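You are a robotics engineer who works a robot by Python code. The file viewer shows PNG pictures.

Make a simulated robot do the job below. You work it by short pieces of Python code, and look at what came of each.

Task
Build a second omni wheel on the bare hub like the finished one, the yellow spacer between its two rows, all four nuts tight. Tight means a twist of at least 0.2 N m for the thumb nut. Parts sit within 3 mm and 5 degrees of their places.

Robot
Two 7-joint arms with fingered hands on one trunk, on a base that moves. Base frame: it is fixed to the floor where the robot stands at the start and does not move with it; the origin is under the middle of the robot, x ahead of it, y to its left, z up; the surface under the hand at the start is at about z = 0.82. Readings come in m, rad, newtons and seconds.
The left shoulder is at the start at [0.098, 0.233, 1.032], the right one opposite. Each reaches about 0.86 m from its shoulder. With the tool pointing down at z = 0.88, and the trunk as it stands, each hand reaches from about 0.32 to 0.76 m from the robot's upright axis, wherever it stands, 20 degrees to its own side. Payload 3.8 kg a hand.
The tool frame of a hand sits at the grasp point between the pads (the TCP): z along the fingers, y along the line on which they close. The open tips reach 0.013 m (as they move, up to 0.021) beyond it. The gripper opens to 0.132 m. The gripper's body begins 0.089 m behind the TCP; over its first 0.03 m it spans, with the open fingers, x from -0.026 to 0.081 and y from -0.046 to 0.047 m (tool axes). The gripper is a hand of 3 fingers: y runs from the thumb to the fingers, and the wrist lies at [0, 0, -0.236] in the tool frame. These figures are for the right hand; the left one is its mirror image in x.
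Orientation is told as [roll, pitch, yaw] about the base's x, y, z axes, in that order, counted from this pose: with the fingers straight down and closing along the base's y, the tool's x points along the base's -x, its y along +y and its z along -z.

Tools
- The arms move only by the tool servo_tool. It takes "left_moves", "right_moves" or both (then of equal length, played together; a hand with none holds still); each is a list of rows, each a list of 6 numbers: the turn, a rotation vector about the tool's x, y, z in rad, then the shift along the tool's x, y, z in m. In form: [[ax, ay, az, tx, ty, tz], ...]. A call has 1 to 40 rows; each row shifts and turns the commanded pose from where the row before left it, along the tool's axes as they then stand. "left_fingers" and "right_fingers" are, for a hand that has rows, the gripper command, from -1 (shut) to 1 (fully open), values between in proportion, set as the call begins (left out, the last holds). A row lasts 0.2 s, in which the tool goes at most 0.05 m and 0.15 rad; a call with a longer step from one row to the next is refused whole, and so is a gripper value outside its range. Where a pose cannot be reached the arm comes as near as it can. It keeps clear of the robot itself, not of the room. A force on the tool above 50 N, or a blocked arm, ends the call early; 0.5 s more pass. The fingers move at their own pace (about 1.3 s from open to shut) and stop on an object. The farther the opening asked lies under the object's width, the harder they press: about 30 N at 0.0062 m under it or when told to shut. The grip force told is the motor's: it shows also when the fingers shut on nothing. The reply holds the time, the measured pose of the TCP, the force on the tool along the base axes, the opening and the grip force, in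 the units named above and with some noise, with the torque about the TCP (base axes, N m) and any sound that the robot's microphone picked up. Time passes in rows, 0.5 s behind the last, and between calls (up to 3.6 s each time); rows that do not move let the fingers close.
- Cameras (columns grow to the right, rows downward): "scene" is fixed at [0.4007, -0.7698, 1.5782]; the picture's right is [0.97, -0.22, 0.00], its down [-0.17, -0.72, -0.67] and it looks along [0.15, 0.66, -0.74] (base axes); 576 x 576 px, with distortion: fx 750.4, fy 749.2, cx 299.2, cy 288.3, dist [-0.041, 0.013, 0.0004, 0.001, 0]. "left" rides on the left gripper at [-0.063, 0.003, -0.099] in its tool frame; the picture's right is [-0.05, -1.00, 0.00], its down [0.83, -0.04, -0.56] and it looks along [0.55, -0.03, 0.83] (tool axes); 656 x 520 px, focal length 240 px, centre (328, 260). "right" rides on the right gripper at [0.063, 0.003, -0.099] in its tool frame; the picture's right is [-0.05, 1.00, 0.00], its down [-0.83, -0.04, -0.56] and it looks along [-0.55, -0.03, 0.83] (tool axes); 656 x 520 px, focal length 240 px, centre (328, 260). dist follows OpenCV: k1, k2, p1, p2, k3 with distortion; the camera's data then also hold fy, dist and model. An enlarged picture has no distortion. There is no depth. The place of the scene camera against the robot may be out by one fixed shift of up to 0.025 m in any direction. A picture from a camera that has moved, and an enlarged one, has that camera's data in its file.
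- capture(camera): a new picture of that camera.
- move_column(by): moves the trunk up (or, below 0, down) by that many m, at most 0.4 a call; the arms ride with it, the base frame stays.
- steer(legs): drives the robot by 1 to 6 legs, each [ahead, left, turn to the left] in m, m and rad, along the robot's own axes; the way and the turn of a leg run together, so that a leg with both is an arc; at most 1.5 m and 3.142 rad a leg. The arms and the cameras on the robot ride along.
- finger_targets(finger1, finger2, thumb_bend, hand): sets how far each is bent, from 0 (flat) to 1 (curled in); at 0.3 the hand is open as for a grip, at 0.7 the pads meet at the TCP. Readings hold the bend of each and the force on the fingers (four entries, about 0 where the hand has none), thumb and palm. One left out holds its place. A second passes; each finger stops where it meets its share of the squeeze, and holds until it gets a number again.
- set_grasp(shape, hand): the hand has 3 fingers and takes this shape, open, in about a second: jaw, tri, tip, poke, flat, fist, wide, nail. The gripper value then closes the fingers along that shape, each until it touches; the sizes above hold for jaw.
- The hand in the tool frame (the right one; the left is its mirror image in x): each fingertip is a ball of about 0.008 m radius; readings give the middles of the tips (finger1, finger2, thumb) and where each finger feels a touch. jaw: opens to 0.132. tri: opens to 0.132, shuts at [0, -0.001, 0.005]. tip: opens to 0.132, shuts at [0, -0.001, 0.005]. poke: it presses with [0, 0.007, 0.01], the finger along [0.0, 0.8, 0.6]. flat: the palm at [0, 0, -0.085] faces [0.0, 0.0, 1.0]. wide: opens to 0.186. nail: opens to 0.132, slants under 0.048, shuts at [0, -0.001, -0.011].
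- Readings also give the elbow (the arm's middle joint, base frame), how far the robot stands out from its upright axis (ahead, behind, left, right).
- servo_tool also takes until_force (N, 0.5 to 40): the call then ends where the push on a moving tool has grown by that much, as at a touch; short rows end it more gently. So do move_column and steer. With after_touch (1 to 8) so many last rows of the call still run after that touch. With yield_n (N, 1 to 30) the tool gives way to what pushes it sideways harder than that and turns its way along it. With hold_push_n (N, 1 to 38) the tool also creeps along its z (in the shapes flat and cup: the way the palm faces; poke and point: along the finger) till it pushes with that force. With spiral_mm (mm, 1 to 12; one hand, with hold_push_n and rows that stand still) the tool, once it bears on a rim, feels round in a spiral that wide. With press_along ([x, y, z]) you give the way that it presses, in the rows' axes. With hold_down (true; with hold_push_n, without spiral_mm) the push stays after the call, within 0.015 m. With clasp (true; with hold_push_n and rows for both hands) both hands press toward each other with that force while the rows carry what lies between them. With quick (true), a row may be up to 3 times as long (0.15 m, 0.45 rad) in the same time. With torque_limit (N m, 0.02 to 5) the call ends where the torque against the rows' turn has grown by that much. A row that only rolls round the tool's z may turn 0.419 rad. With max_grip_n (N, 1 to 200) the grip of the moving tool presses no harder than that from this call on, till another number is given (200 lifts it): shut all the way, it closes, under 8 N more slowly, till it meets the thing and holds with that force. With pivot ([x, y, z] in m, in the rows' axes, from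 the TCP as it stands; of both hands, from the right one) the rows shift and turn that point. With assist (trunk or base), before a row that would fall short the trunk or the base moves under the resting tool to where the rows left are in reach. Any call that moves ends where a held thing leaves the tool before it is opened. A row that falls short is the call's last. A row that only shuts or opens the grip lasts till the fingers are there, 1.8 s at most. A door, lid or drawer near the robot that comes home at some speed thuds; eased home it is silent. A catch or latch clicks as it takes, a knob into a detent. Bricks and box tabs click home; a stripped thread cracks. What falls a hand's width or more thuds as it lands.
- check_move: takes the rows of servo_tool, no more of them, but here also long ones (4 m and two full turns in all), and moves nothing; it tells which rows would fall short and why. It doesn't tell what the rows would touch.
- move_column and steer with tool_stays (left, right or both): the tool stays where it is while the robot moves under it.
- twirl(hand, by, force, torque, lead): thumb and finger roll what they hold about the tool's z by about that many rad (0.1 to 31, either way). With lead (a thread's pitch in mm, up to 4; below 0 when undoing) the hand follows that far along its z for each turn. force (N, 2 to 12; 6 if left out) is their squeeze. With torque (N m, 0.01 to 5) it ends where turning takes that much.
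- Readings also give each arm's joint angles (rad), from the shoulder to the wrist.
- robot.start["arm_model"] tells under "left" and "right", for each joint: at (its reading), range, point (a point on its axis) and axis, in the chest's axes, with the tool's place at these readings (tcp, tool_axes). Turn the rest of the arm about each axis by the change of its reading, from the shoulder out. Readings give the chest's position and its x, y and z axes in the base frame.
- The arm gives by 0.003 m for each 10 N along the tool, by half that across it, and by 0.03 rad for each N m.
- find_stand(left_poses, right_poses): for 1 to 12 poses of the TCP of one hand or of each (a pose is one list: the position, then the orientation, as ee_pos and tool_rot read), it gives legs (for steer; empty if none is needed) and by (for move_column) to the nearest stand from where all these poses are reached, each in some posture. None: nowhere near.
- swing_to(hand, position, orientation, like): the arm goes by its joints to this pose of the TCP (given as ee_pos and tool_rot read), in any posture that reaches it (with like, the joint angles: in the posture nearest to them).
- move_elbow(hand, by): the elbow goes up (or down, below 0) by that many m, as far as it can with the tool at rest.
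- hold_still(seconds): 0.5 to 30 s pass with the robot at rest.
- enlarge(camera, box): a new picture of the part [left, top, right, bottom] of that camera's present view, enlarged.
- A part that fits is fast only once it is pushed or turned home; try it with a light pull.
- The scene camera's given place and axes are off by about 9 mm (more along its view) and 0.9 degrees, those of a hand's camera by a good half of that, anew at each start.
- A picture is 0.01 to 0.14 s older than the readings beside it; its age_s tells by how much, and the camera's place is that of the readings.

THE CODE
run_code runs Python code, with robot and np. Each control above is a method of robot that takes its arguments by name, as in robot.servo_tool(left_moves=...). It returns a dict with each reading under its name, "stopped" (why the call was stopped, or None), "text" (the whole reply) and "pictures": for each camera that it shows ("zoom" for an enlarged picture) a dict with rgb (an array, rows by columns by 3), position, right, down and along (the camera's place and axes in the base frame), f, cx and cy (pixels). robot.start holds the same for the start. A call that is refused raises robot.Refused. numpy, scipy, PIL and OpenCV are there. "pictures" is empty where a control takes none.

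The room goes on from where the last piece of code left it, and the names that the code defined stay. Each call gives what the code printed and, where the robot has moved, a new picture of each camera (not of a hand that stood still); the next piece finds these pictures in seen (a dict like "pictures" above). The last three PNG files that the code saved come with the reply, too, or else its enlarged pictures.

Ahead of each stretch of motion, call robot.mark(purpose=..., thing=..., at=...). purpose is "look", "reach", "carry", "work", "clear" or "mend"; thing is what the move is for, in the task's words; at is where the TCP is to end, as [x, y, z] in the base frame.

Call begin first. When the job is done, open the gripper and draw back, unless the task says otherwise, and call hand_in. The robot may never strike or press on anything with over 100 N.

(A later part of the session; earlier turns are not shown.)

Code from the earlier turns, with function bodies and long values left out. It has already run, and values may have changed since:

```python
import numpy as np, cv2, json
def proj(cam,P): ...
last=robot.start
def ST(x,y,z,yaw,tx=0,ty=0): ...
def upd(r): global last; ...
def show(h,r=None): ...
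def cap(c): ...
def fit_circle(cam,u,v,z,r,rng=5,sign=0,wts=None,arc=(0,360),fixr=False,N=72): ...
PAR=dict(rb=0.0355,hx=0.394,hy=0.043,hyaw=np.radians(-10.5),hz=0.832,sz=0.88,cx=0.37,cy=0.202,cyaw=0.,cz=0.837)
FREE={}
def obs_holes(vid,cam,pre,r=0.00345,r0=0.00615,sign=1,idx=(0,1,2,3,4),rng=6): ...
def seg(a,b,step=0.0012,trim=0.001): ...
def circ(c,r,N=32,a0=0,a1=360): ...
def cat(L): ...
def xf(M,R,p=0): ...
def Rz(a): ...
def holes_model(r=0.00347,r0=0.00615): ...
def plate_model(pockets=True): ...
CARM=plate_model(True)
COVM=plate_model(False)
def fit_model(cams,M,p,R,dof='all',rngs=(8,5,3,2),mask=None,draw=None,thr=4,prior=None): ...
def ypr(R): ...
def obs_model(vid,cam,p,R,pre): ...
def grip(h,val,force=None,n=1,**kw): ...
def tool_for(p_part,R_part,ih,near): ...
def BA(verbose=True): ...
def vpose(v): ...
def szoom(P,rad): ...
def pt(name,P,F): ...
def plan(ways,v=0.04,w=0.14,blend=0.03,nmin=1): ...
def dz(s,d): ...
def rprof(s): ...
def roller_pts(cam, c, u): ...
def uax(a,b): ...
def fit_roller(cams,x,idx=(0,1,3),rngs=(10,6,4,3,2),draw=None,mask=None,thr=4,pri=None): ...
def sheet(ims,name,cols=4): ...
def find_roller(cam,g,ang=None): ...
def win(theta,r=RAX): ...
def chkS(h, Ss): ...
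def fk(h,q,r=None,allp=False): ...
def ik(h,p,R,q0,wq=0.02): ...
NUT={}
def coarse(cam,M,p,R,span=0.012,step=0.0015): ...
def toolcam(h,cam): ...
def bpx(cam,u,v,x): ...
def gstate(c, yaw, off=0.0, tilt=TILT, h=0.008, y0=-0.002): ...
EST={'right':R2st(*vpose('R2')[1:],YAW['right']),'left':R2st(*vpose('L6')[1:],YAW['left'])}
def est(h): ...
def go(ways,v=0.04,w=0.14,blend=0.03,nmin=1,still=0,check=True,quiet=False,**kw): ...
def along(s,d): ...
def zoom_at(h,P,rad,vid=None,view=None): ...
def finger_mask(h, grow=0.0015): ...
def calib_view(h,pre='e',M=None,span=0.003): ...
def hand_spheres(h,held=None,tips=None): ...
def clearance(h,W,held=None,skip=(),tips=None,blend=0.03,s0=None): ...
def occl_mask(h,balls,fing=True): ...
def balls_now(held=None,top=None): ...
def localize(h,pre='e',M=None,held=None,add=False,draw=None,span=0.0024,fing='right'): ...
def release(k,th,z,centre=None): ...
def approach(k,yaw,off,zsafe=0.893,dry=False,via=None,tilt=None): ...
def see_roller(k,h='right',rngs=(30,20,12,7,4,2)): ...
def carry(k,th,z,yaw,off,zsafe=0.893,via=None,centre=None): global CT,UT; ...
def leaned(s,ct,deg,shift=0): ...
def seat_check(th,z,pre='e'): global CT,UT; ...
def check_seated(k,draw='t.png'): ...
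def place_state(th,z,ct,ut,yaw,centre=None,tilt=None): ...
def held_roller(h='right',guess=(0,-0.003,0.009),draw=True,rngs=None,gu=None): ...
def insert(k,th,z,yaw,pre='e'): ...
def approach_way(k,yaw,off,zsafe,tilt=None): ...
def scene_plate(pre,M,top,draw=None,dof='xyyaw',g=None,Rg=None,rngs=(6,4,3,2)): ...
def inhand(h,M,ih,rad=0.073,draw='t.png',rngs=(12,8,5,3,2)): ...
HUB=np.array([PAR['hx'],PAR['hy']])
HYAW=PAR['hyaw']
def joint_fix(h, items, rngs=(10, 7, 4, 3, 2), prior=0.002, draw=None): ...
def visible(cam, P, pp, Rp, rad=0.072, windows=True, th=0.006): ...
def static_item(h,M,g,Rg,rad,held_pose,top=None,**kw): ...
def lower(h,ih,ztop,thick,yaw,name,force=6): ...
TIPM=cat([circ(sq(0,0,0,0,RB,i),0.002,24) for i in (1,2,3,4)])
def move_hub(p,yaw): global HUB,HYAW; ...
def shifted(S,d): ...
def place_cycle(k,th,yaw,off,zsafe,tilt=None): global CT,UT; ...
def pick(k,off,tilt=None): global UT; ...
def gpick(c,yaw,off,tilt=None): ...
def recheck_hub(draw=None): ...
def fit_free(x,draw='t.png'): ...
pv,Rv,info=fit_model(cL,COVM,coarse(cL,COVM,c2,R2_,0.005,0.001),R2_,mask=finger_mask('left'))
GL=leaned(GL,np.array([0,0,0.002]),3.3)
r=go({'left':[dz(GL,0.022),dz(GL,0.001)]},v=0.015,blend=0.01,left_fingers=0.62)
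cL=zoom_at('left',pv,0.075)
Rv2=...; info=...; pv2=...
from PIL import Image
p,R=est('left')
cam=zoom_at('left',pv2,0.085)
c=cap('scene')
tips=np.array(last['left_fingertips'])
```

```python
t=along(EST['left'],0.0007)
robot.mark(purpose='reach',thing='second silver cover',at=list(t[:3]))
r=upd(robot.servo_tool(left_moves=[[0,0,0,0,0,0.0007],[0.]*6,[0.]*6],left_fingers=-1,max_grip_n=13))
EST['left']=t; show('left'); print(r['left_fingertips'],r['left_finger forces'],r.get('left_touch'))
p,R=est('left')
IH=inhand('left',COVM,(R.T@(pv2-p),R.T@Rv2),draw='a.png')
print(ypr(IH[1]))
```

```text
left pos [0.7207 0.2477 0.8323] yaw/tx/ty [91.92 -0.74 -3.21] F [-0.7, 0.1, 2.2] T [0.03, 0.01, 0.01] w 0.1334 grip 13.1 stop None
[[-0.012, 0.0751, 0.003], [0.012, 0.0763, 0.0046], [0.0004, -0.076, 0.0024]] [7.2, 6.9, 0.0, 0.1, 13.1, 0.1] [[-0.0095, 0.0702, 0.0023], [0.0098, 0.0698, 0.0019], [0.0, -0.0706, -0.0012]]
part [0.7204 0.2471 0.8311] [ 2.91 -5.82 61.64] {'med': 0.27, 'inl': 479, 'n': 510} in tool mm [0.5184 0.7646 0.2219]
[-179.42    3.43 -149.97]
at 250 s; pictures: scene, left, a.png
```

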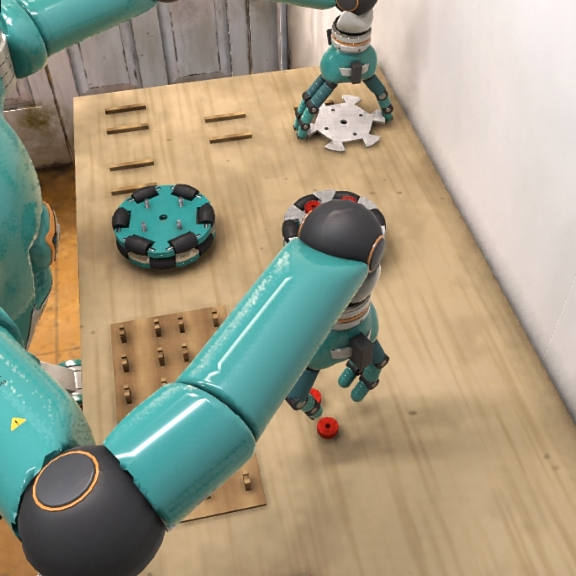

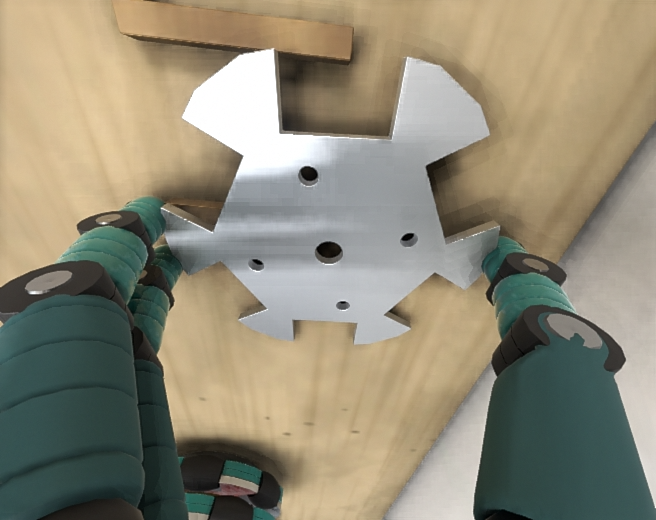

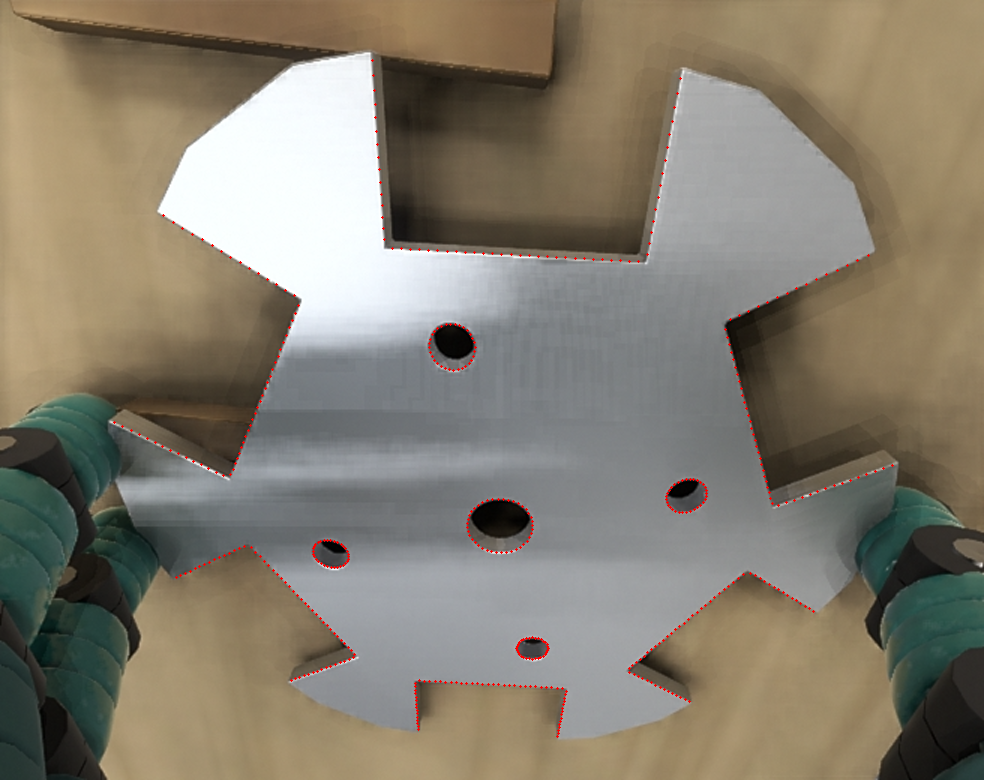

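```python
CY=np.radians(80.2)
hov=tool_for(np.array([*HUB,0.8945]),Rz(CY),IH,EST['left'][3]); print(hov[:3],np.degrees(hov[3:]))
s=EST['left'].copy()
a=dz(s,0.012); b=dz(s,0.05); b[:2]+=np.array([-0.012,-0.006]); b[3:]=s[3:]+0.25*(hov[3:]-s[3:])
robot.mark(purpose='carry',thing='second silver cover',at=list(hov[:3]))
r=go({'left':[a,b]},v=0.012,w=0.05,blend=0.01)
print(r['left_fingertips'],r['left_finger forces'],r.get('left_touch'))
IH=inhand('left',COVM,IH,draw='a.png'); print(ypr(IH[1]))
```

```text
[0.402  0.0432 0.8947] [110.2086  -1.2148   3.255 ]
left pos [0.7114 0.2425 0.8817] yaw/tx/ty [96.04 -0.86 -1.66] F [0.4, 0.6, -1.6] T [-0.01, 0.0, -0.01] w 0.131 grip 13.4 stop None
[[-0.012, 0.0751, 0.003], [0.012, 0.0763, 0.0046], [-0.0001, -0.0772, 0.0031]] [6.8, 6.9, 0.0, 0.1, 13.5, 0.0] [[-0.0102, 0.0685, 0.0007], [0.01, 0.0693, 0.0017], [0.0, -0.0703, 0.0001]]
part [0.7097 0.2414 0.8806] [ 2.29 -4.7  66.06] {'med': 0.3, 'inl': 460, 'n': 508} in tool mm [0.525  0.4579 0.8998]
[-179.3     3.71 -150.01]
at 251 s; pictures: scene, left, a.png
```

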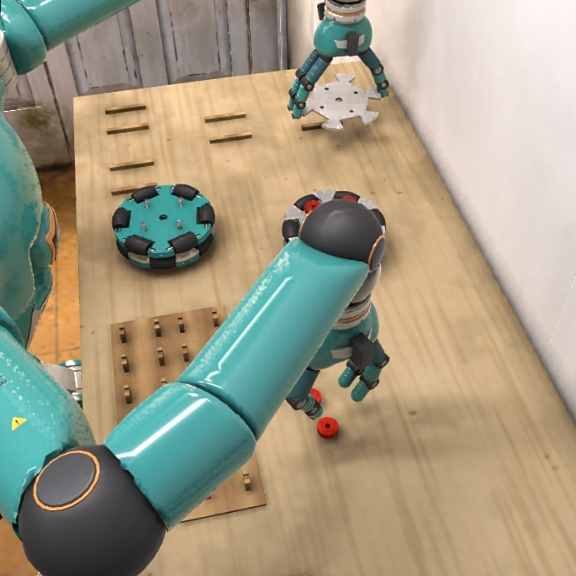

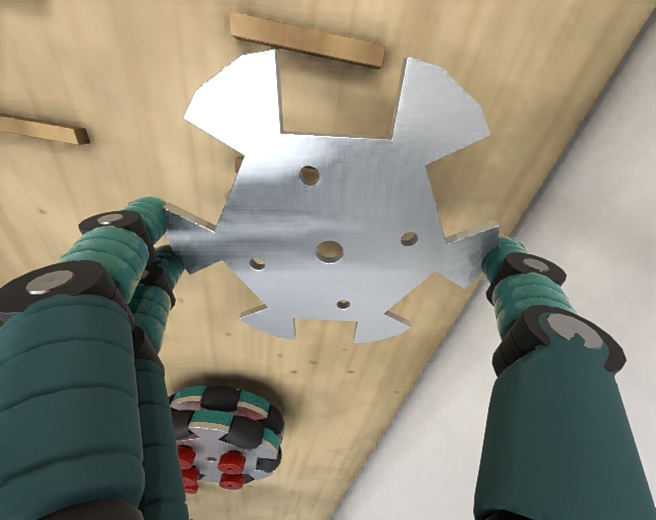

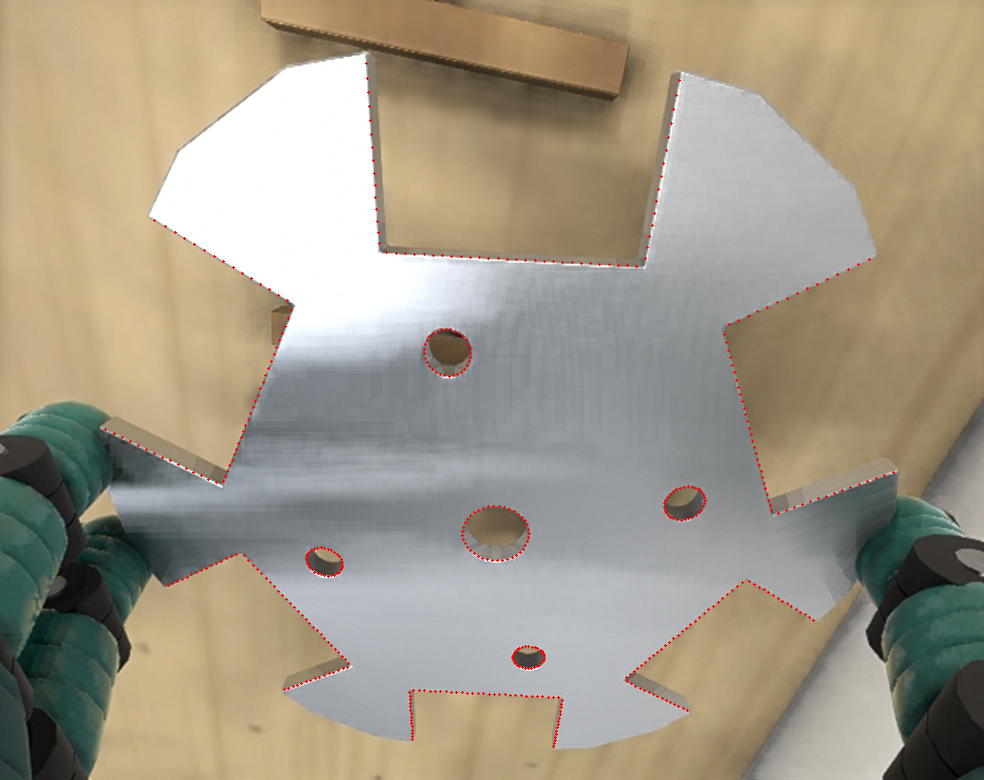

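```python
hov=tool_for(np.array([*HUB,0.8945]),Rz(CY),IH,EST['left'][3])
s=EST['left'].copy()
a=s+0.3*(hov-s); a[2]=0.912
b=s+0.88*(hov-s); b[2]=0.910; b[3:]=hov[3:]
r=go({'left':[a,b,hov]},v=0.035,w=0.1,blend=0.03)
print(r['left_fingertips'],r['left_finger forces'],r.get('left_touch'))
IH=inhand('left',COVM,IH,draw='a.png'); print(ypr(IH[1]))
```

```text
left pos [0.4    0.0387 0.8941] yaw/tx/ty [110.2   -1.14   3.78] F [0.6, -0.2, -0.7] T [0.01, 0.01, -0.02] w 0.1309 grip 13.5 stop None
[[-0.012, 0.0751, 0.003], [0.0121, 0.0755, 0.0039], [-0.0001, -0.0772, 0.0031]] [6.7, 6.7, 0.1, 0.0, 13.0, 0.0] [[-0.0103, 0.0688, 0.002], [0.0102, 0.07, 0.0033], [0.0003, -0.0694, -0.0001]]
part [0.4    0.0378 0.8927] [ 0.3  -0.59 80.25] {'med': 0.27, 'inl': 477, 'n': 511} in tool mm [0.7162 0.3154 1.4885]
[-178.86    4.4  -150.02]
at 255 s; pictures: scene, left, a.png
```

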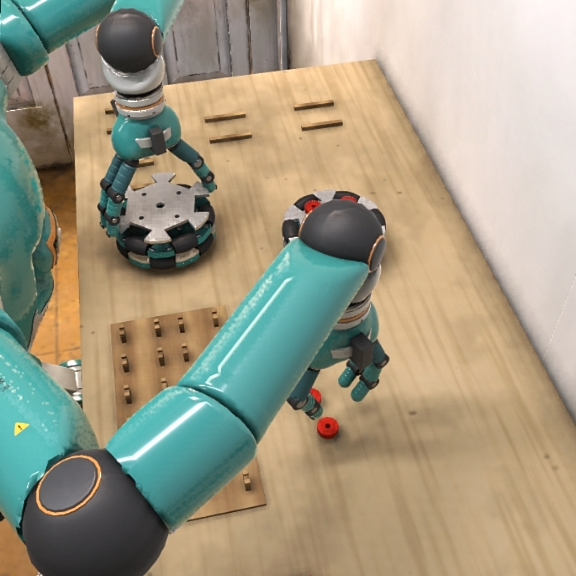

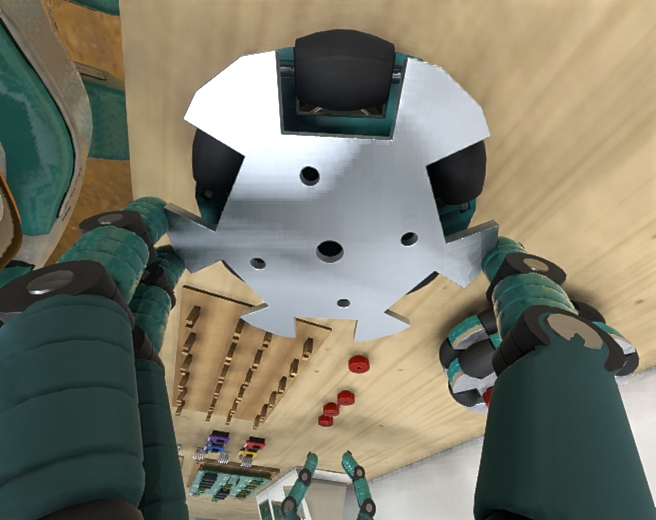

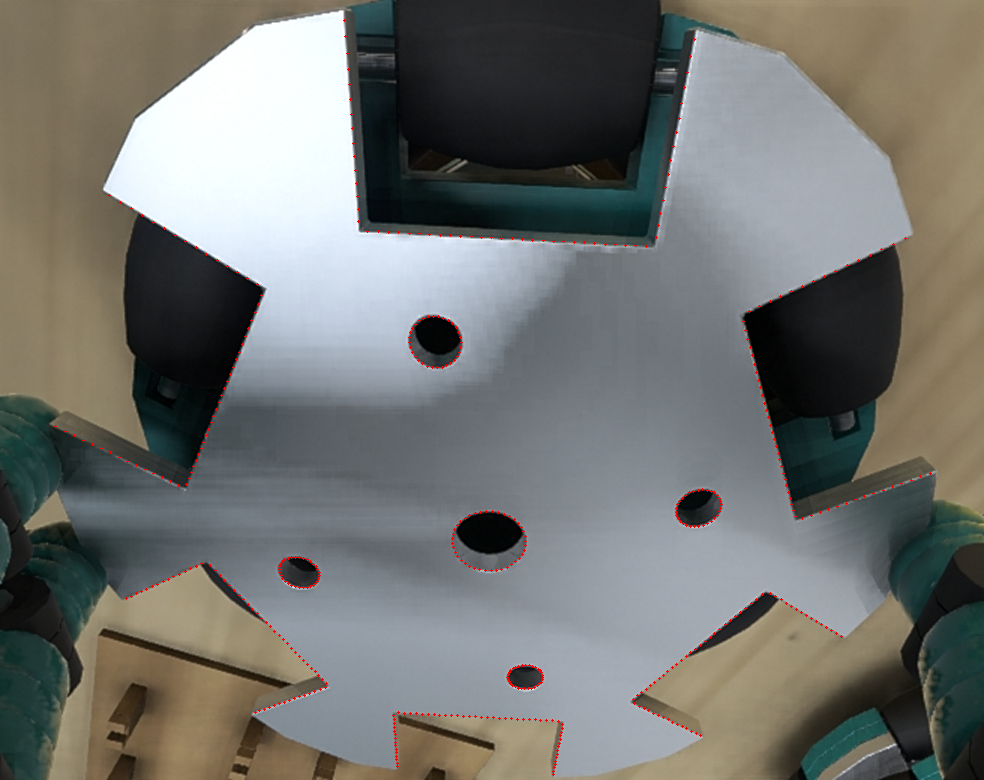

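```python
p,R=est('left'); pp=p+R@IH[0]; Rp=R@IH[1]
E0=EST['left'].copy()
cS=szoom(pp,0.08)
Pc,Tc=xf(COVM,Rp,pp)[:2]
g=pt('g0',PAR,FREE); Pg,Tg=xf(CARM,Rz(PAR['gyaw']),g)[:2]
camH=zoom_at('left',g+Rz(np.radians(110.6+90))@np.array([0,0,0])+ -R[:,0]*0.03,0.055)
ok=visible(camH,Pg,pp,Rp)&occl_mask('left',balls_now(None,g[2]))(camH,proj(camH,Pg),Pg)
uv=proj(camH,Pg); H_,W_=camH['rgb'].shape[:2]; ok&=(uv[:,0]>8)&(uv[:,0]<W_-8)&(uv[:,1]>8)&(uv[:,1]<H_-8)
print(ok.sum())
d=joint_fix('left',[(cS,Pc,Tc,1),(camH,Pg[ok],Tg[ok],-1)],draw='a.png')
p,R=est('left'); print('part',p+R@IH[0],ypr(R@IH[1]),'hub',HUB)
```

```text
59
hand off by mm [ 0.51  1.76 -0.19] yaw 0.03 [(501, 0.32), (53, 0.25)]
part [0.4005 0.0396 0.8925] [ 0.3  -0.59 80.27] hub [0.4015 0.0425]
at 255 s; pictures: a.png
```

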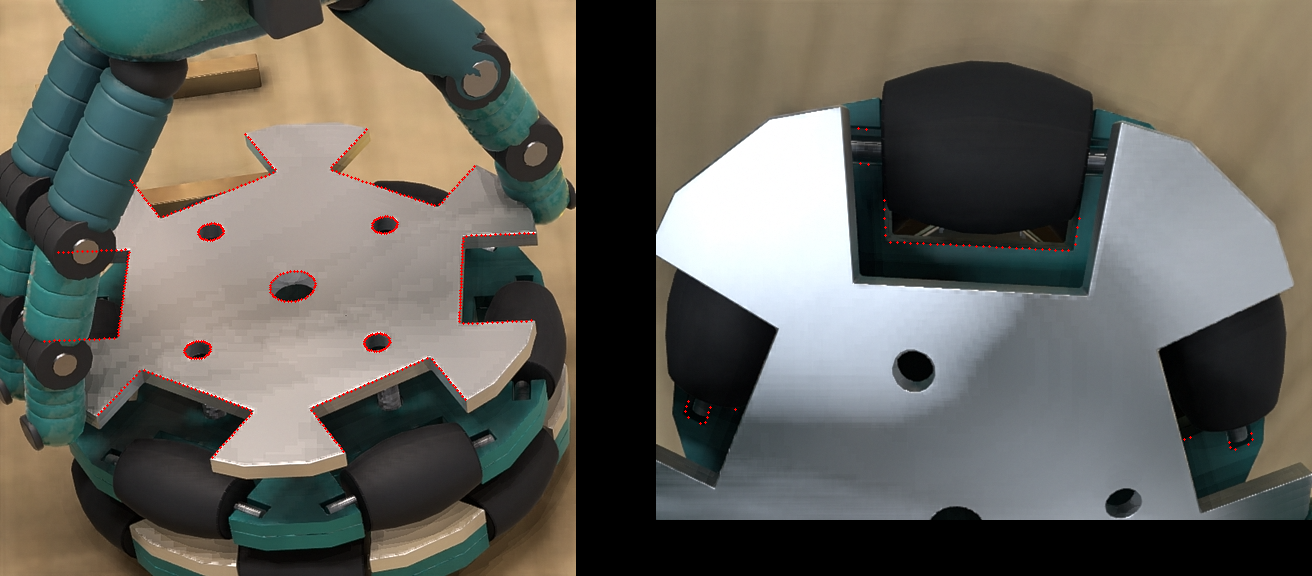

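```python
def fix_cover(draw=None):
    p,R=est('left'); pp=p+R@IH[0]; Rp=R@IH[1]
    cS=szoom(pp,0.08); Pc,Tc=xf(COVM,Rp,pp)[:2]
    g=pt('g0',PAR,FREE); Pg,Tg=xf(CARM,Rz(PAR['gyaw']),g)[:2]
    camH=zoom_at('left',g-R[:,0]*0.03,0.055)
    ok=visible(camH,Pg,pp,Rp)&occl_mask('left',balls_now(None,g[2]))(camH,proj(camH,Pg),Pg)
    uv=proj(camH,Pg); H_,W_=camH['rgb'].shape[:2]; ok&=(uv[:,0]>8)&(uv[:,0]<W_-8)&(uv[:,1]>8)&(uv[:,1]<H_-8)
    d=joint_fix('left',[(cS,Pc,Tc,1),(camH,Pg[ok],Tg[ok],-1)],draw=draw,rngs=(8,5,3,2))
    p,R=est('left'); e=(p+R@IH[0])[:2]-HUB; print('part',p+R@IH[0],ypr(R@IH[1]),'off mm',e*1e3); return e
t1=tool_for(np.array([*HUB,0.8885]),Rz(CY),IH,EST['left'][3])
r=go({'left':[t1]},v=0.004,w=0.02,nmin=2)
IH=inhand('left',COVM,IH,draw=None); e=fix_cover('a.png')
if np.linalg.norm(e)<0.0013:
    t1=tool_for(np.array([*HUB,0.8868]),Rz(CY),IH,EST['left'][3]); t2=tool_for(np.array([*HUB,0.8705]),Rz(CY),IH,EST['left'][3])
    r=go({'left':[t1,t2]},v=0.004,w=0.02,blend=0.001,until_force=4)
    print(r['left_fingertips'],r['left_finger forces'],r.get('left_touch'))
    IH=inhand('left',COVM,IH,draw='b.png'); print(ypr(IH[1]))
```

```text
left pos [0.4025 0.0447 0.8909] yaw/tx/ty [110.2   -1.09   4.41] F [0.9, -0.7, -1.0] T [0.0, -0.01, -0.01] w 0.1322 grip 12.9 stop None
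part [0.4018 0.0429 0.8885] [ 0.18  0.17 80.21] {'med': 0.28, 'inl': 475, 'n': 510} in tool mm [0.7232 0.4001 1.8606]
hand off by mm [ 0.06 -0.25  0.36] yaw 0.04 [(505, 0.36), (36, 0.52)]
part [0.4018 0.0427 0.8889] [ 0.18  0.17 80.25] off mm [0.3876 0.2116]
left pos [0.4019 0.0436 0.877 ] yaw/tx/ty [110.03  -1.03   4.35] F [0.8, -0.4, 0.4] T [-0.02, -0.04, -0.03] w 0.1323 grip 12.7 stop stopped in row 7 (left hand): the force on the tool changed by as much as was asked; the commanded pose now lies on the row's line, as far along as the tool got
[[-0.012, 0.0751, 0.003], [0.0122, 0.0764, 0.0038], [-0.0001, -0.0772, 0.0031]] [7.4, 6.5, 0.1, 0.0, 13.2, 0.0] [[-0.01, 0.0694, 0.0024], [0.0112, 0.0705, 0.0029], [-0.0009, -0.0707, -0.0002]]
part [0.4016 0.0423 0.8753] [-1.31  2.56 79.98] {'med': 0.27, 'inl': 442, 'n': 490} in tool mm [0.9235 0.4896 1.7936]
[ 179.98    1.73 -149.97]
at 258 s; pictures: scene, left, a.png, b.png
```

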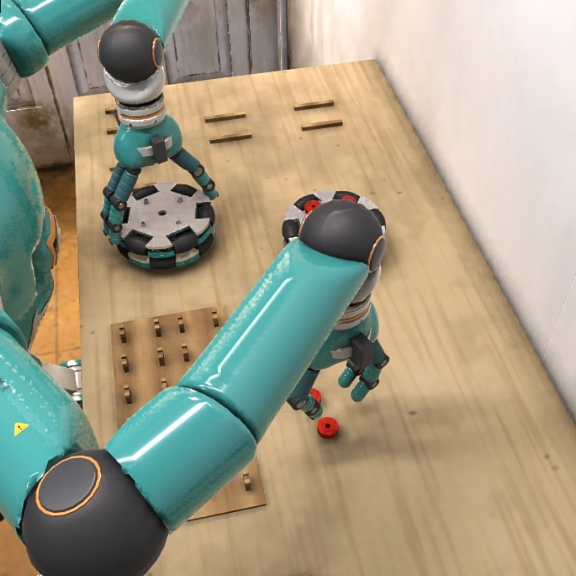

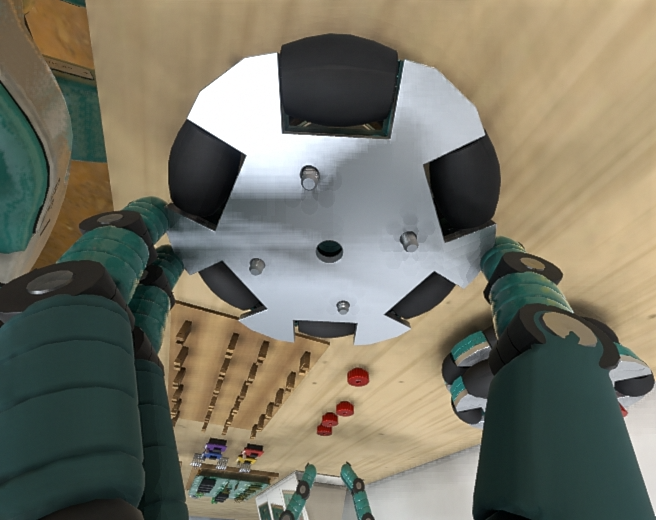

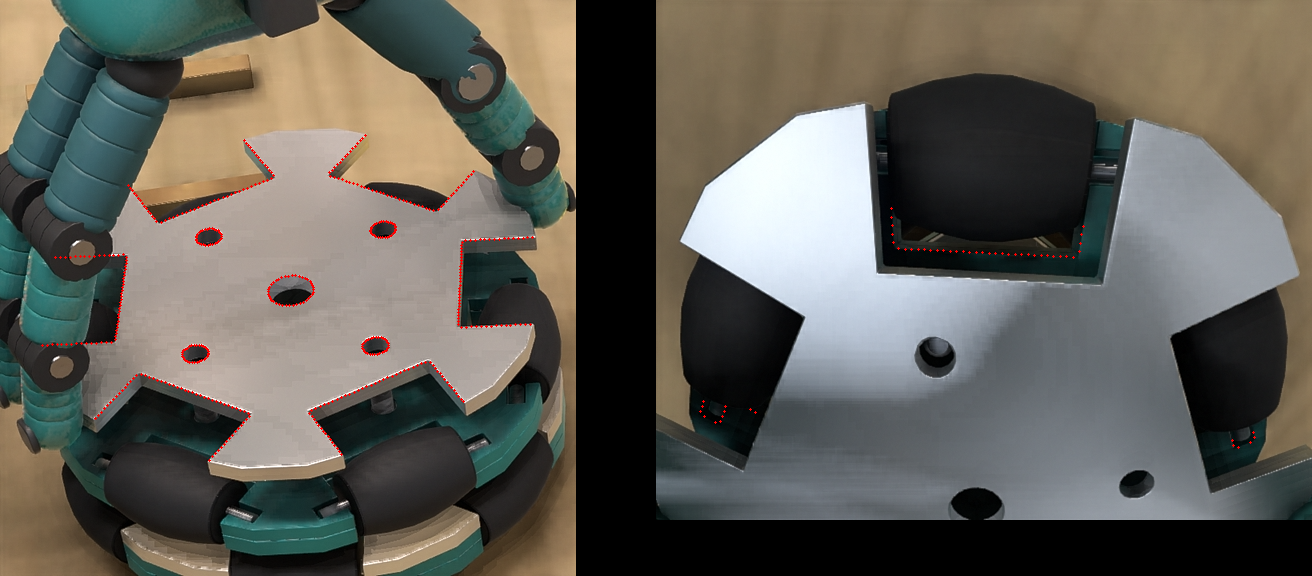

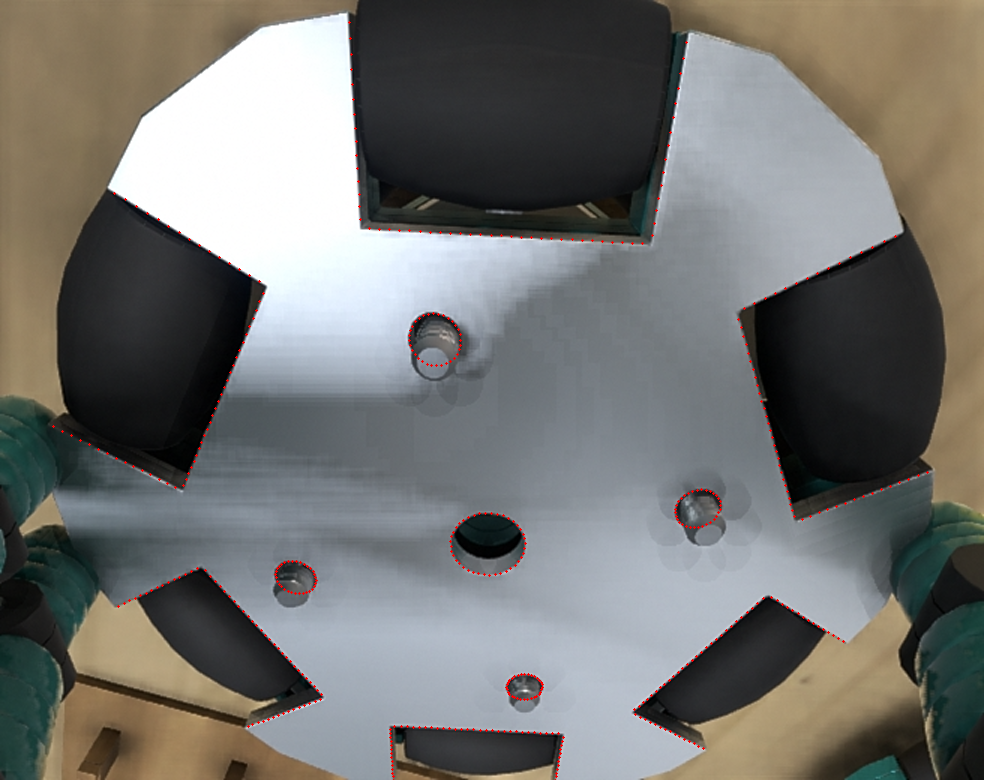

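```python
p,R=est('left'); pp=p+R@IH[0]
c=szoom(pp,0.08); Image.fromarray(c['rgb']).save('a.png')
c=szoom(pp+np.array([0.02,-0.055,-0.003]),0.04); Image.fromarray(c['rgb']).save('b.png')
c=zoom_at('left',pp+np.array([0.02,-0.055,-0.003]),0.04); Image.fromarray(c['rgb']).save('c.png')
```

```text
at 258 s; pictures: a.png, b.png, c.png
```

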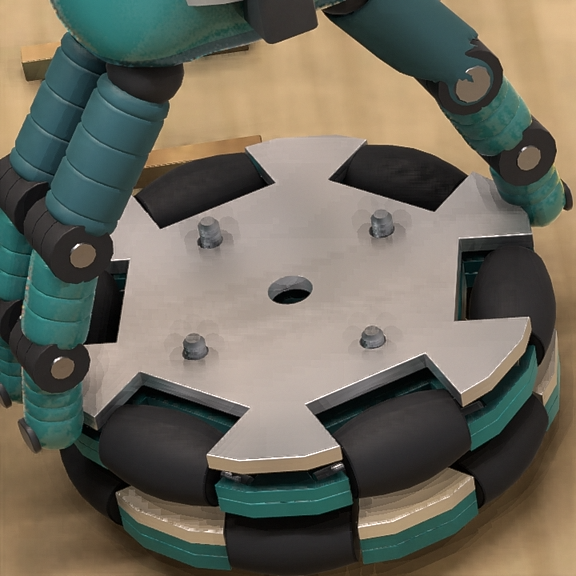

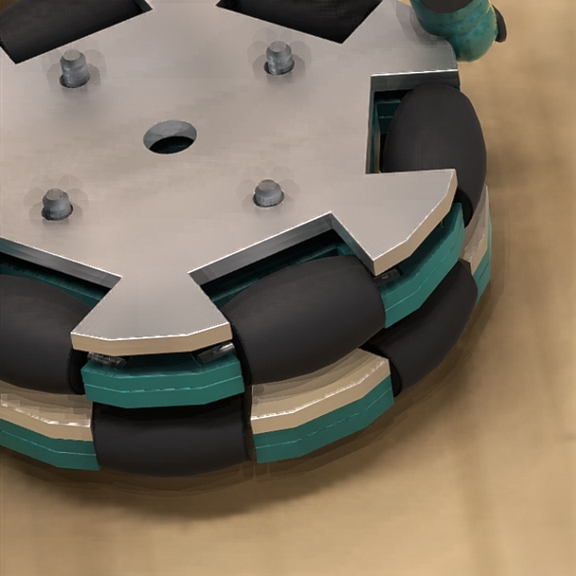

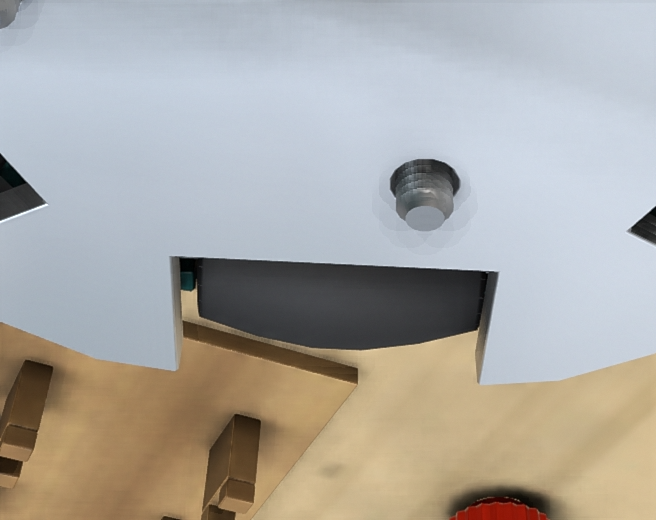

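```python
s=EST['left'].copy()
a=s.copy(); a[3]+=np.radians(0.9); a[0]+=0.0002; a[5]-=np.radians(0.7)
b=a.copy(); b[2]-=0.0038; b[5]-=np.radians(0.7)
r=go({'left':[a,b]},v=0.0012,w=0.008,blend=0.0002,until_force=5,still=1)
print(r['left_fingertips'],r['left_finger forces'],r.get('left_touch'))
IH=inhand('left',COVM,IH,draw='b.png'); print(ypr(IH[1]))
p,R=est('left'); pp=p+R@IH[0]
c=szoom(pp,0.08); Image.fromarray(c['rgb']).save('a.png')
```

```text
left pos [0.4025 0.0436 0.8724] yaw/tx/ty [110.9   -0.8    2.81] F [-0.6, -2.9, -0.5] T [0.04, -0.08, -0.05] w 0.1323 grip 13.4 stop None
[[-0.012, 0.0751, 0.003], [0.0122, 0.0764, 0.0038], [0.0, -0.0762, 0.0028]] [7.7, 7.4, 0.0, 0.0, 12.9, 0.0] [[-0.0095, 0.0688, 0.0016], [0.0103, 0.07, 0.0029], [-0.0005, -0.0695, -0.0003]]
part [0.402  0.0421 0.8709] [-0.12  0.15 80.78] {'med': 0.24, 'inl': 433, 'n': 500} in tool mm [1.2136 0.6554 2.0145]
[-179.44    2.75 -149.85]
at 260 s; pictures: scene, left, b.png, a.png
```

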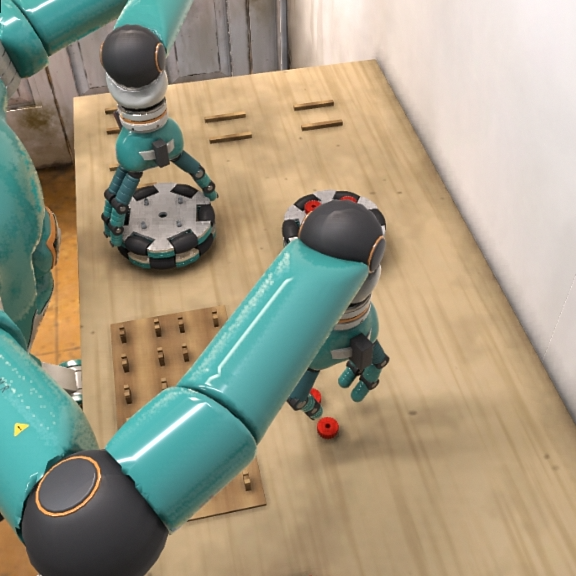

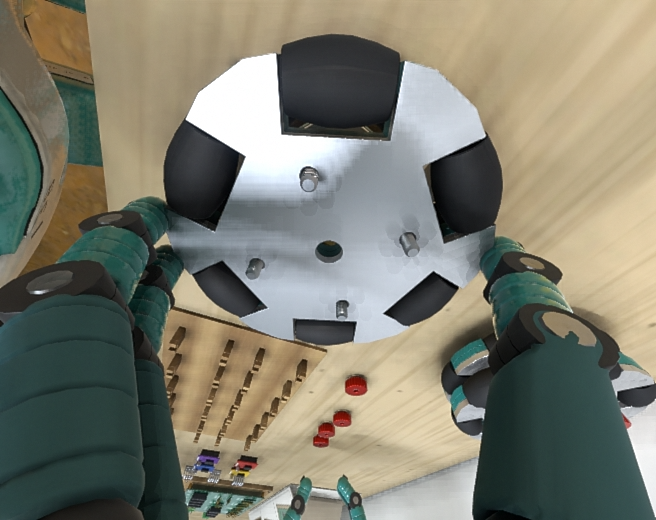

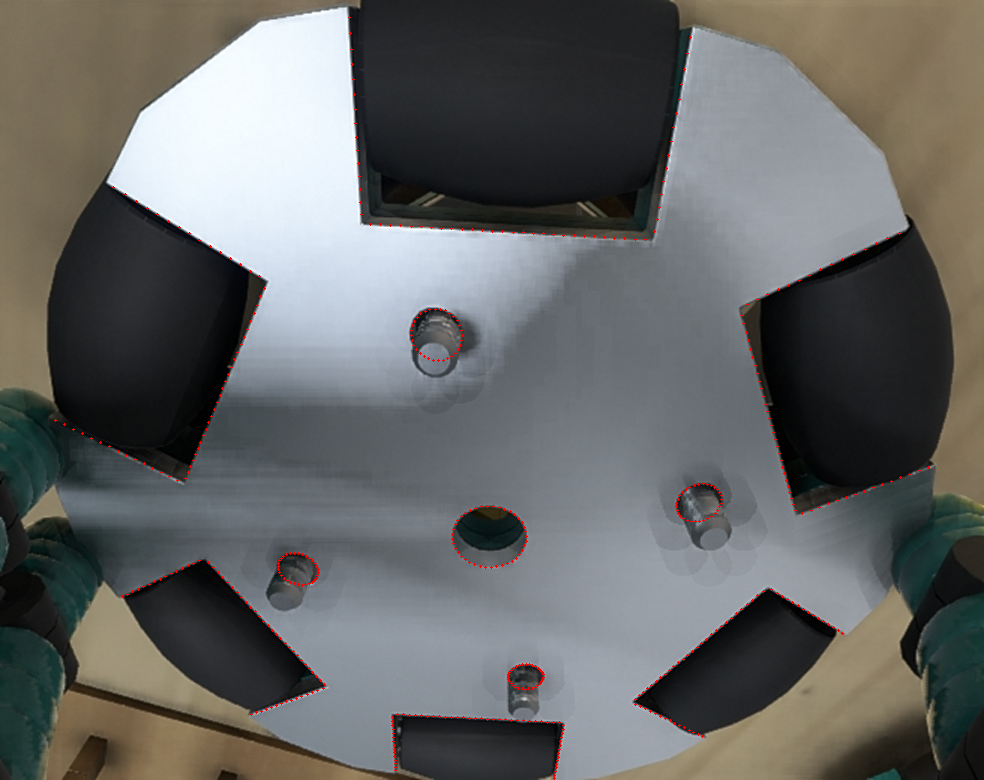

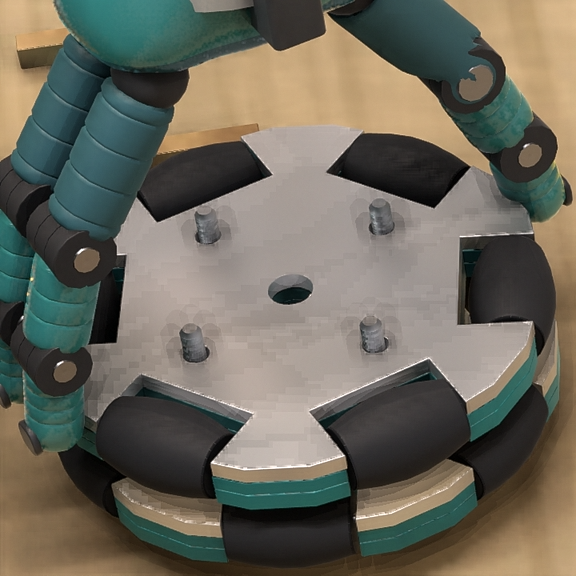

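```python
robot.mark(purpose='clear',thing='second silver cover',at=list(dz(EST['left'],0.03)[:3]))
r=grip('left',0.72,n=2)
p,R=est('left'); IH2=inhand('left',COVM,IH,draw='b.png')
print('right tips',last['right_fingertips'])
c=cap('right'); Image.fromarray(c['rgb']).save('a.png')
print(NUT)
```

```text
left pos [0.4025 0.0438 0.8722] yaw/tx/ty [111.02  -0.92   2.81] F [0.4, 0.7, -0.4] T [0.02, -0.02, 0.03] w 0.162 grip 0.0 stop None
  tips [[-0.0121, 0.0881, -0.0031], [0.0124, 0.0885, -0.0032], [0.0003, -0.0886, -0.0051]] ff [0.0, 0.0, 0.0, 0.1, 0.0, 0.0] touch None
part [0.402  0.0418 0.8712] [-0.25  0.11 80.65] {'med': 0.24, 'inl': 440, 'n': 499} in tool mm [1.4591 0.6836 1.8121]
right tips [[0.0123, 0.0249, 0.0066], [-0.0122, 0.0249, 0.0058], [0.0004, -0.0262, 0.0044]]
{'n1': array([ 0.5121, -0.1362,  0.829 ]), 'n2': array([ 0.5371, -0.225 ,  0.829 ]), 'n3': array([ 0.5342, -0.2707,  0.829 ]), 'n4': array([ 0.543 , -0.3146,  0.829 ])}
at 261 s; pictures: scene, left, b.png, a.png
```

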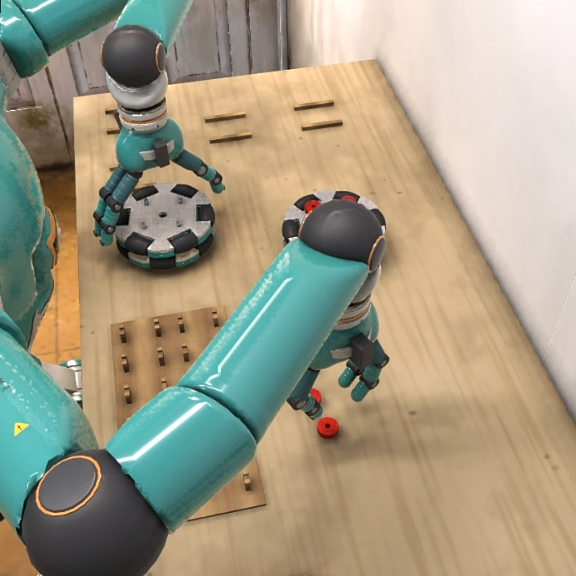

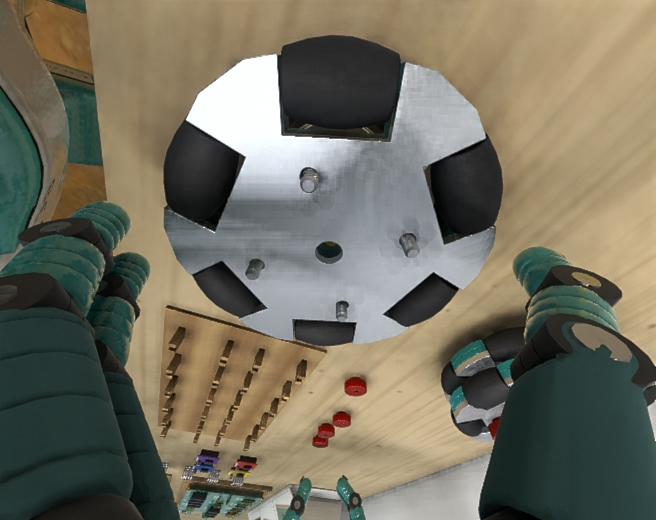

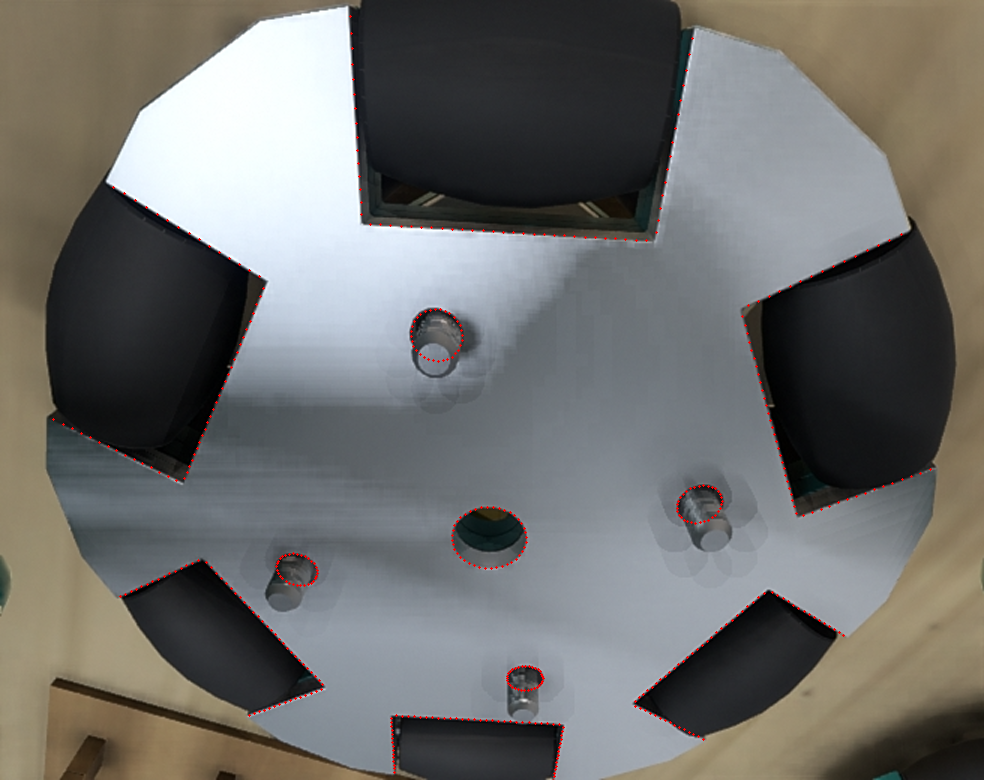

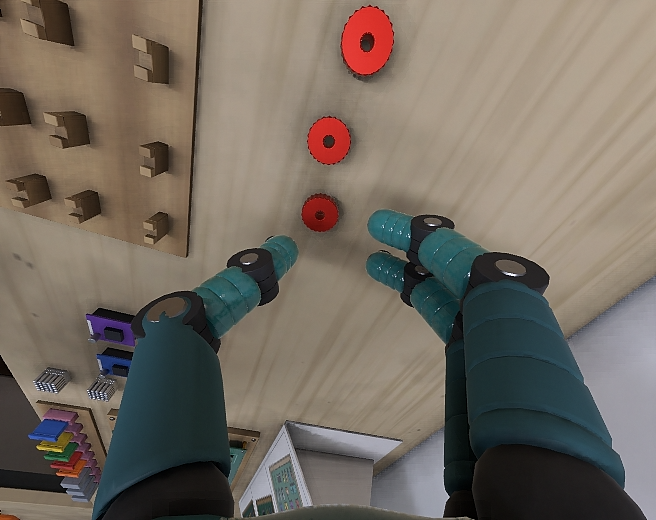

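```python
p,R=est('left'); pp=p+R@IH2[0]; camL=IH2[2]
ps,Rs,info=fit_model(camL,TIPM,[*pp[:2],pp[2]+0.0092],Rz(HYAW),dof='xyzyaw',rngs=(8,5,3,2),draw='a.png'); print('tips',ps,ypr(Rs),info,'tips-cover mm',(ps-pp)*1e3)
cS=szoom([*HUB,0.872],0.08)
pk,Rk,info=fit_model(cS,COVM,[*HUB,0.872],Rz(np.radians(80.6)),dof='xyyaw',rngs=(6,4,3,2),draw=None); print('scene cover',pk,ypr(Rk),info)
cS=szoom([*HUB,0.875],0.04); ps2,Rs2,info=fit_model(cS,TIPM,[*HUB,PAR['sz']],Rz(HYAW),dof='xyyaw',rngs=(8,5,3,2)); print('scene studs',ps2,ypr(Rs2),info)
ims=[]
for k in ('n4','n3','n2'):
    cam=zoom_at('right',NUT[k],0.016); uv=proj(cam,[NUT[k]])[0]
    f=fit_circle(cam,*uv,0.830,0.012,rng=40,sign=-1,wts=[1,-1,0]); print(k,f)
    ims.append(cam['rgb'])
cam=szoom(NUT['n4'],0.02); ims.append(cam['rgb'])
cam=zoom_at('left',NUT['n1'],0.018); ims.append(cam['rgb'])
ims=[cv2.resize(i,(500,int(500*i.shape[0]/i.shape[1]))) for i in ims]
Hm=max(i.shape[0] for i in ims); ims=[cv2.copyMakeBorder(i,0,Hm-i.shape[0],0,0,0) for i in ims]
sheet(ims,'b.png',3)
```

```text
tips [0.4019 0.0419 0.8805] [  0.     0.   -10.27] {'med': 0.25, 'inl': 69, 'n': 91} tips-cover mm [-0.0849  0.0141  9.3693]
scene cover [0.4014 0.0426 0.872 ] [ 0.    0.   80.71] {'med': 0.25, 'inl': 456, 'n': 499}
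scene studs [0.4014 0.0425 0.8811] [  0.     0.   -10.11] {'med': 0.23, 'inl': 73, 'n': 90}
n4 {'c': array([ 0.5427, -0.3155,  0.83  ]), 'r': np.float64(0.012278091908756054), 'uv': array([323.6269, 301.6819]), 'res': 0.07136292545721103, 'n': 32}
n3 {'c': array([ 0.5341, -0.2733,  0.83  ]), 'r': np.float64(0.011979380171543298), 'uv': array([323.306 , 325.0707]), 'res': 0.04409035404031626, 'n': 68}
n2 {'c': array([ 0.5372, -0.2268,  0.83  ]), 'r': np.float64(0.012057663690144757), 'uv': array([318.2909, 285.015 ]), 'res': 0.05741346999979004, 'n': 72}
at 261 s; pictures: a.png, b.png
```

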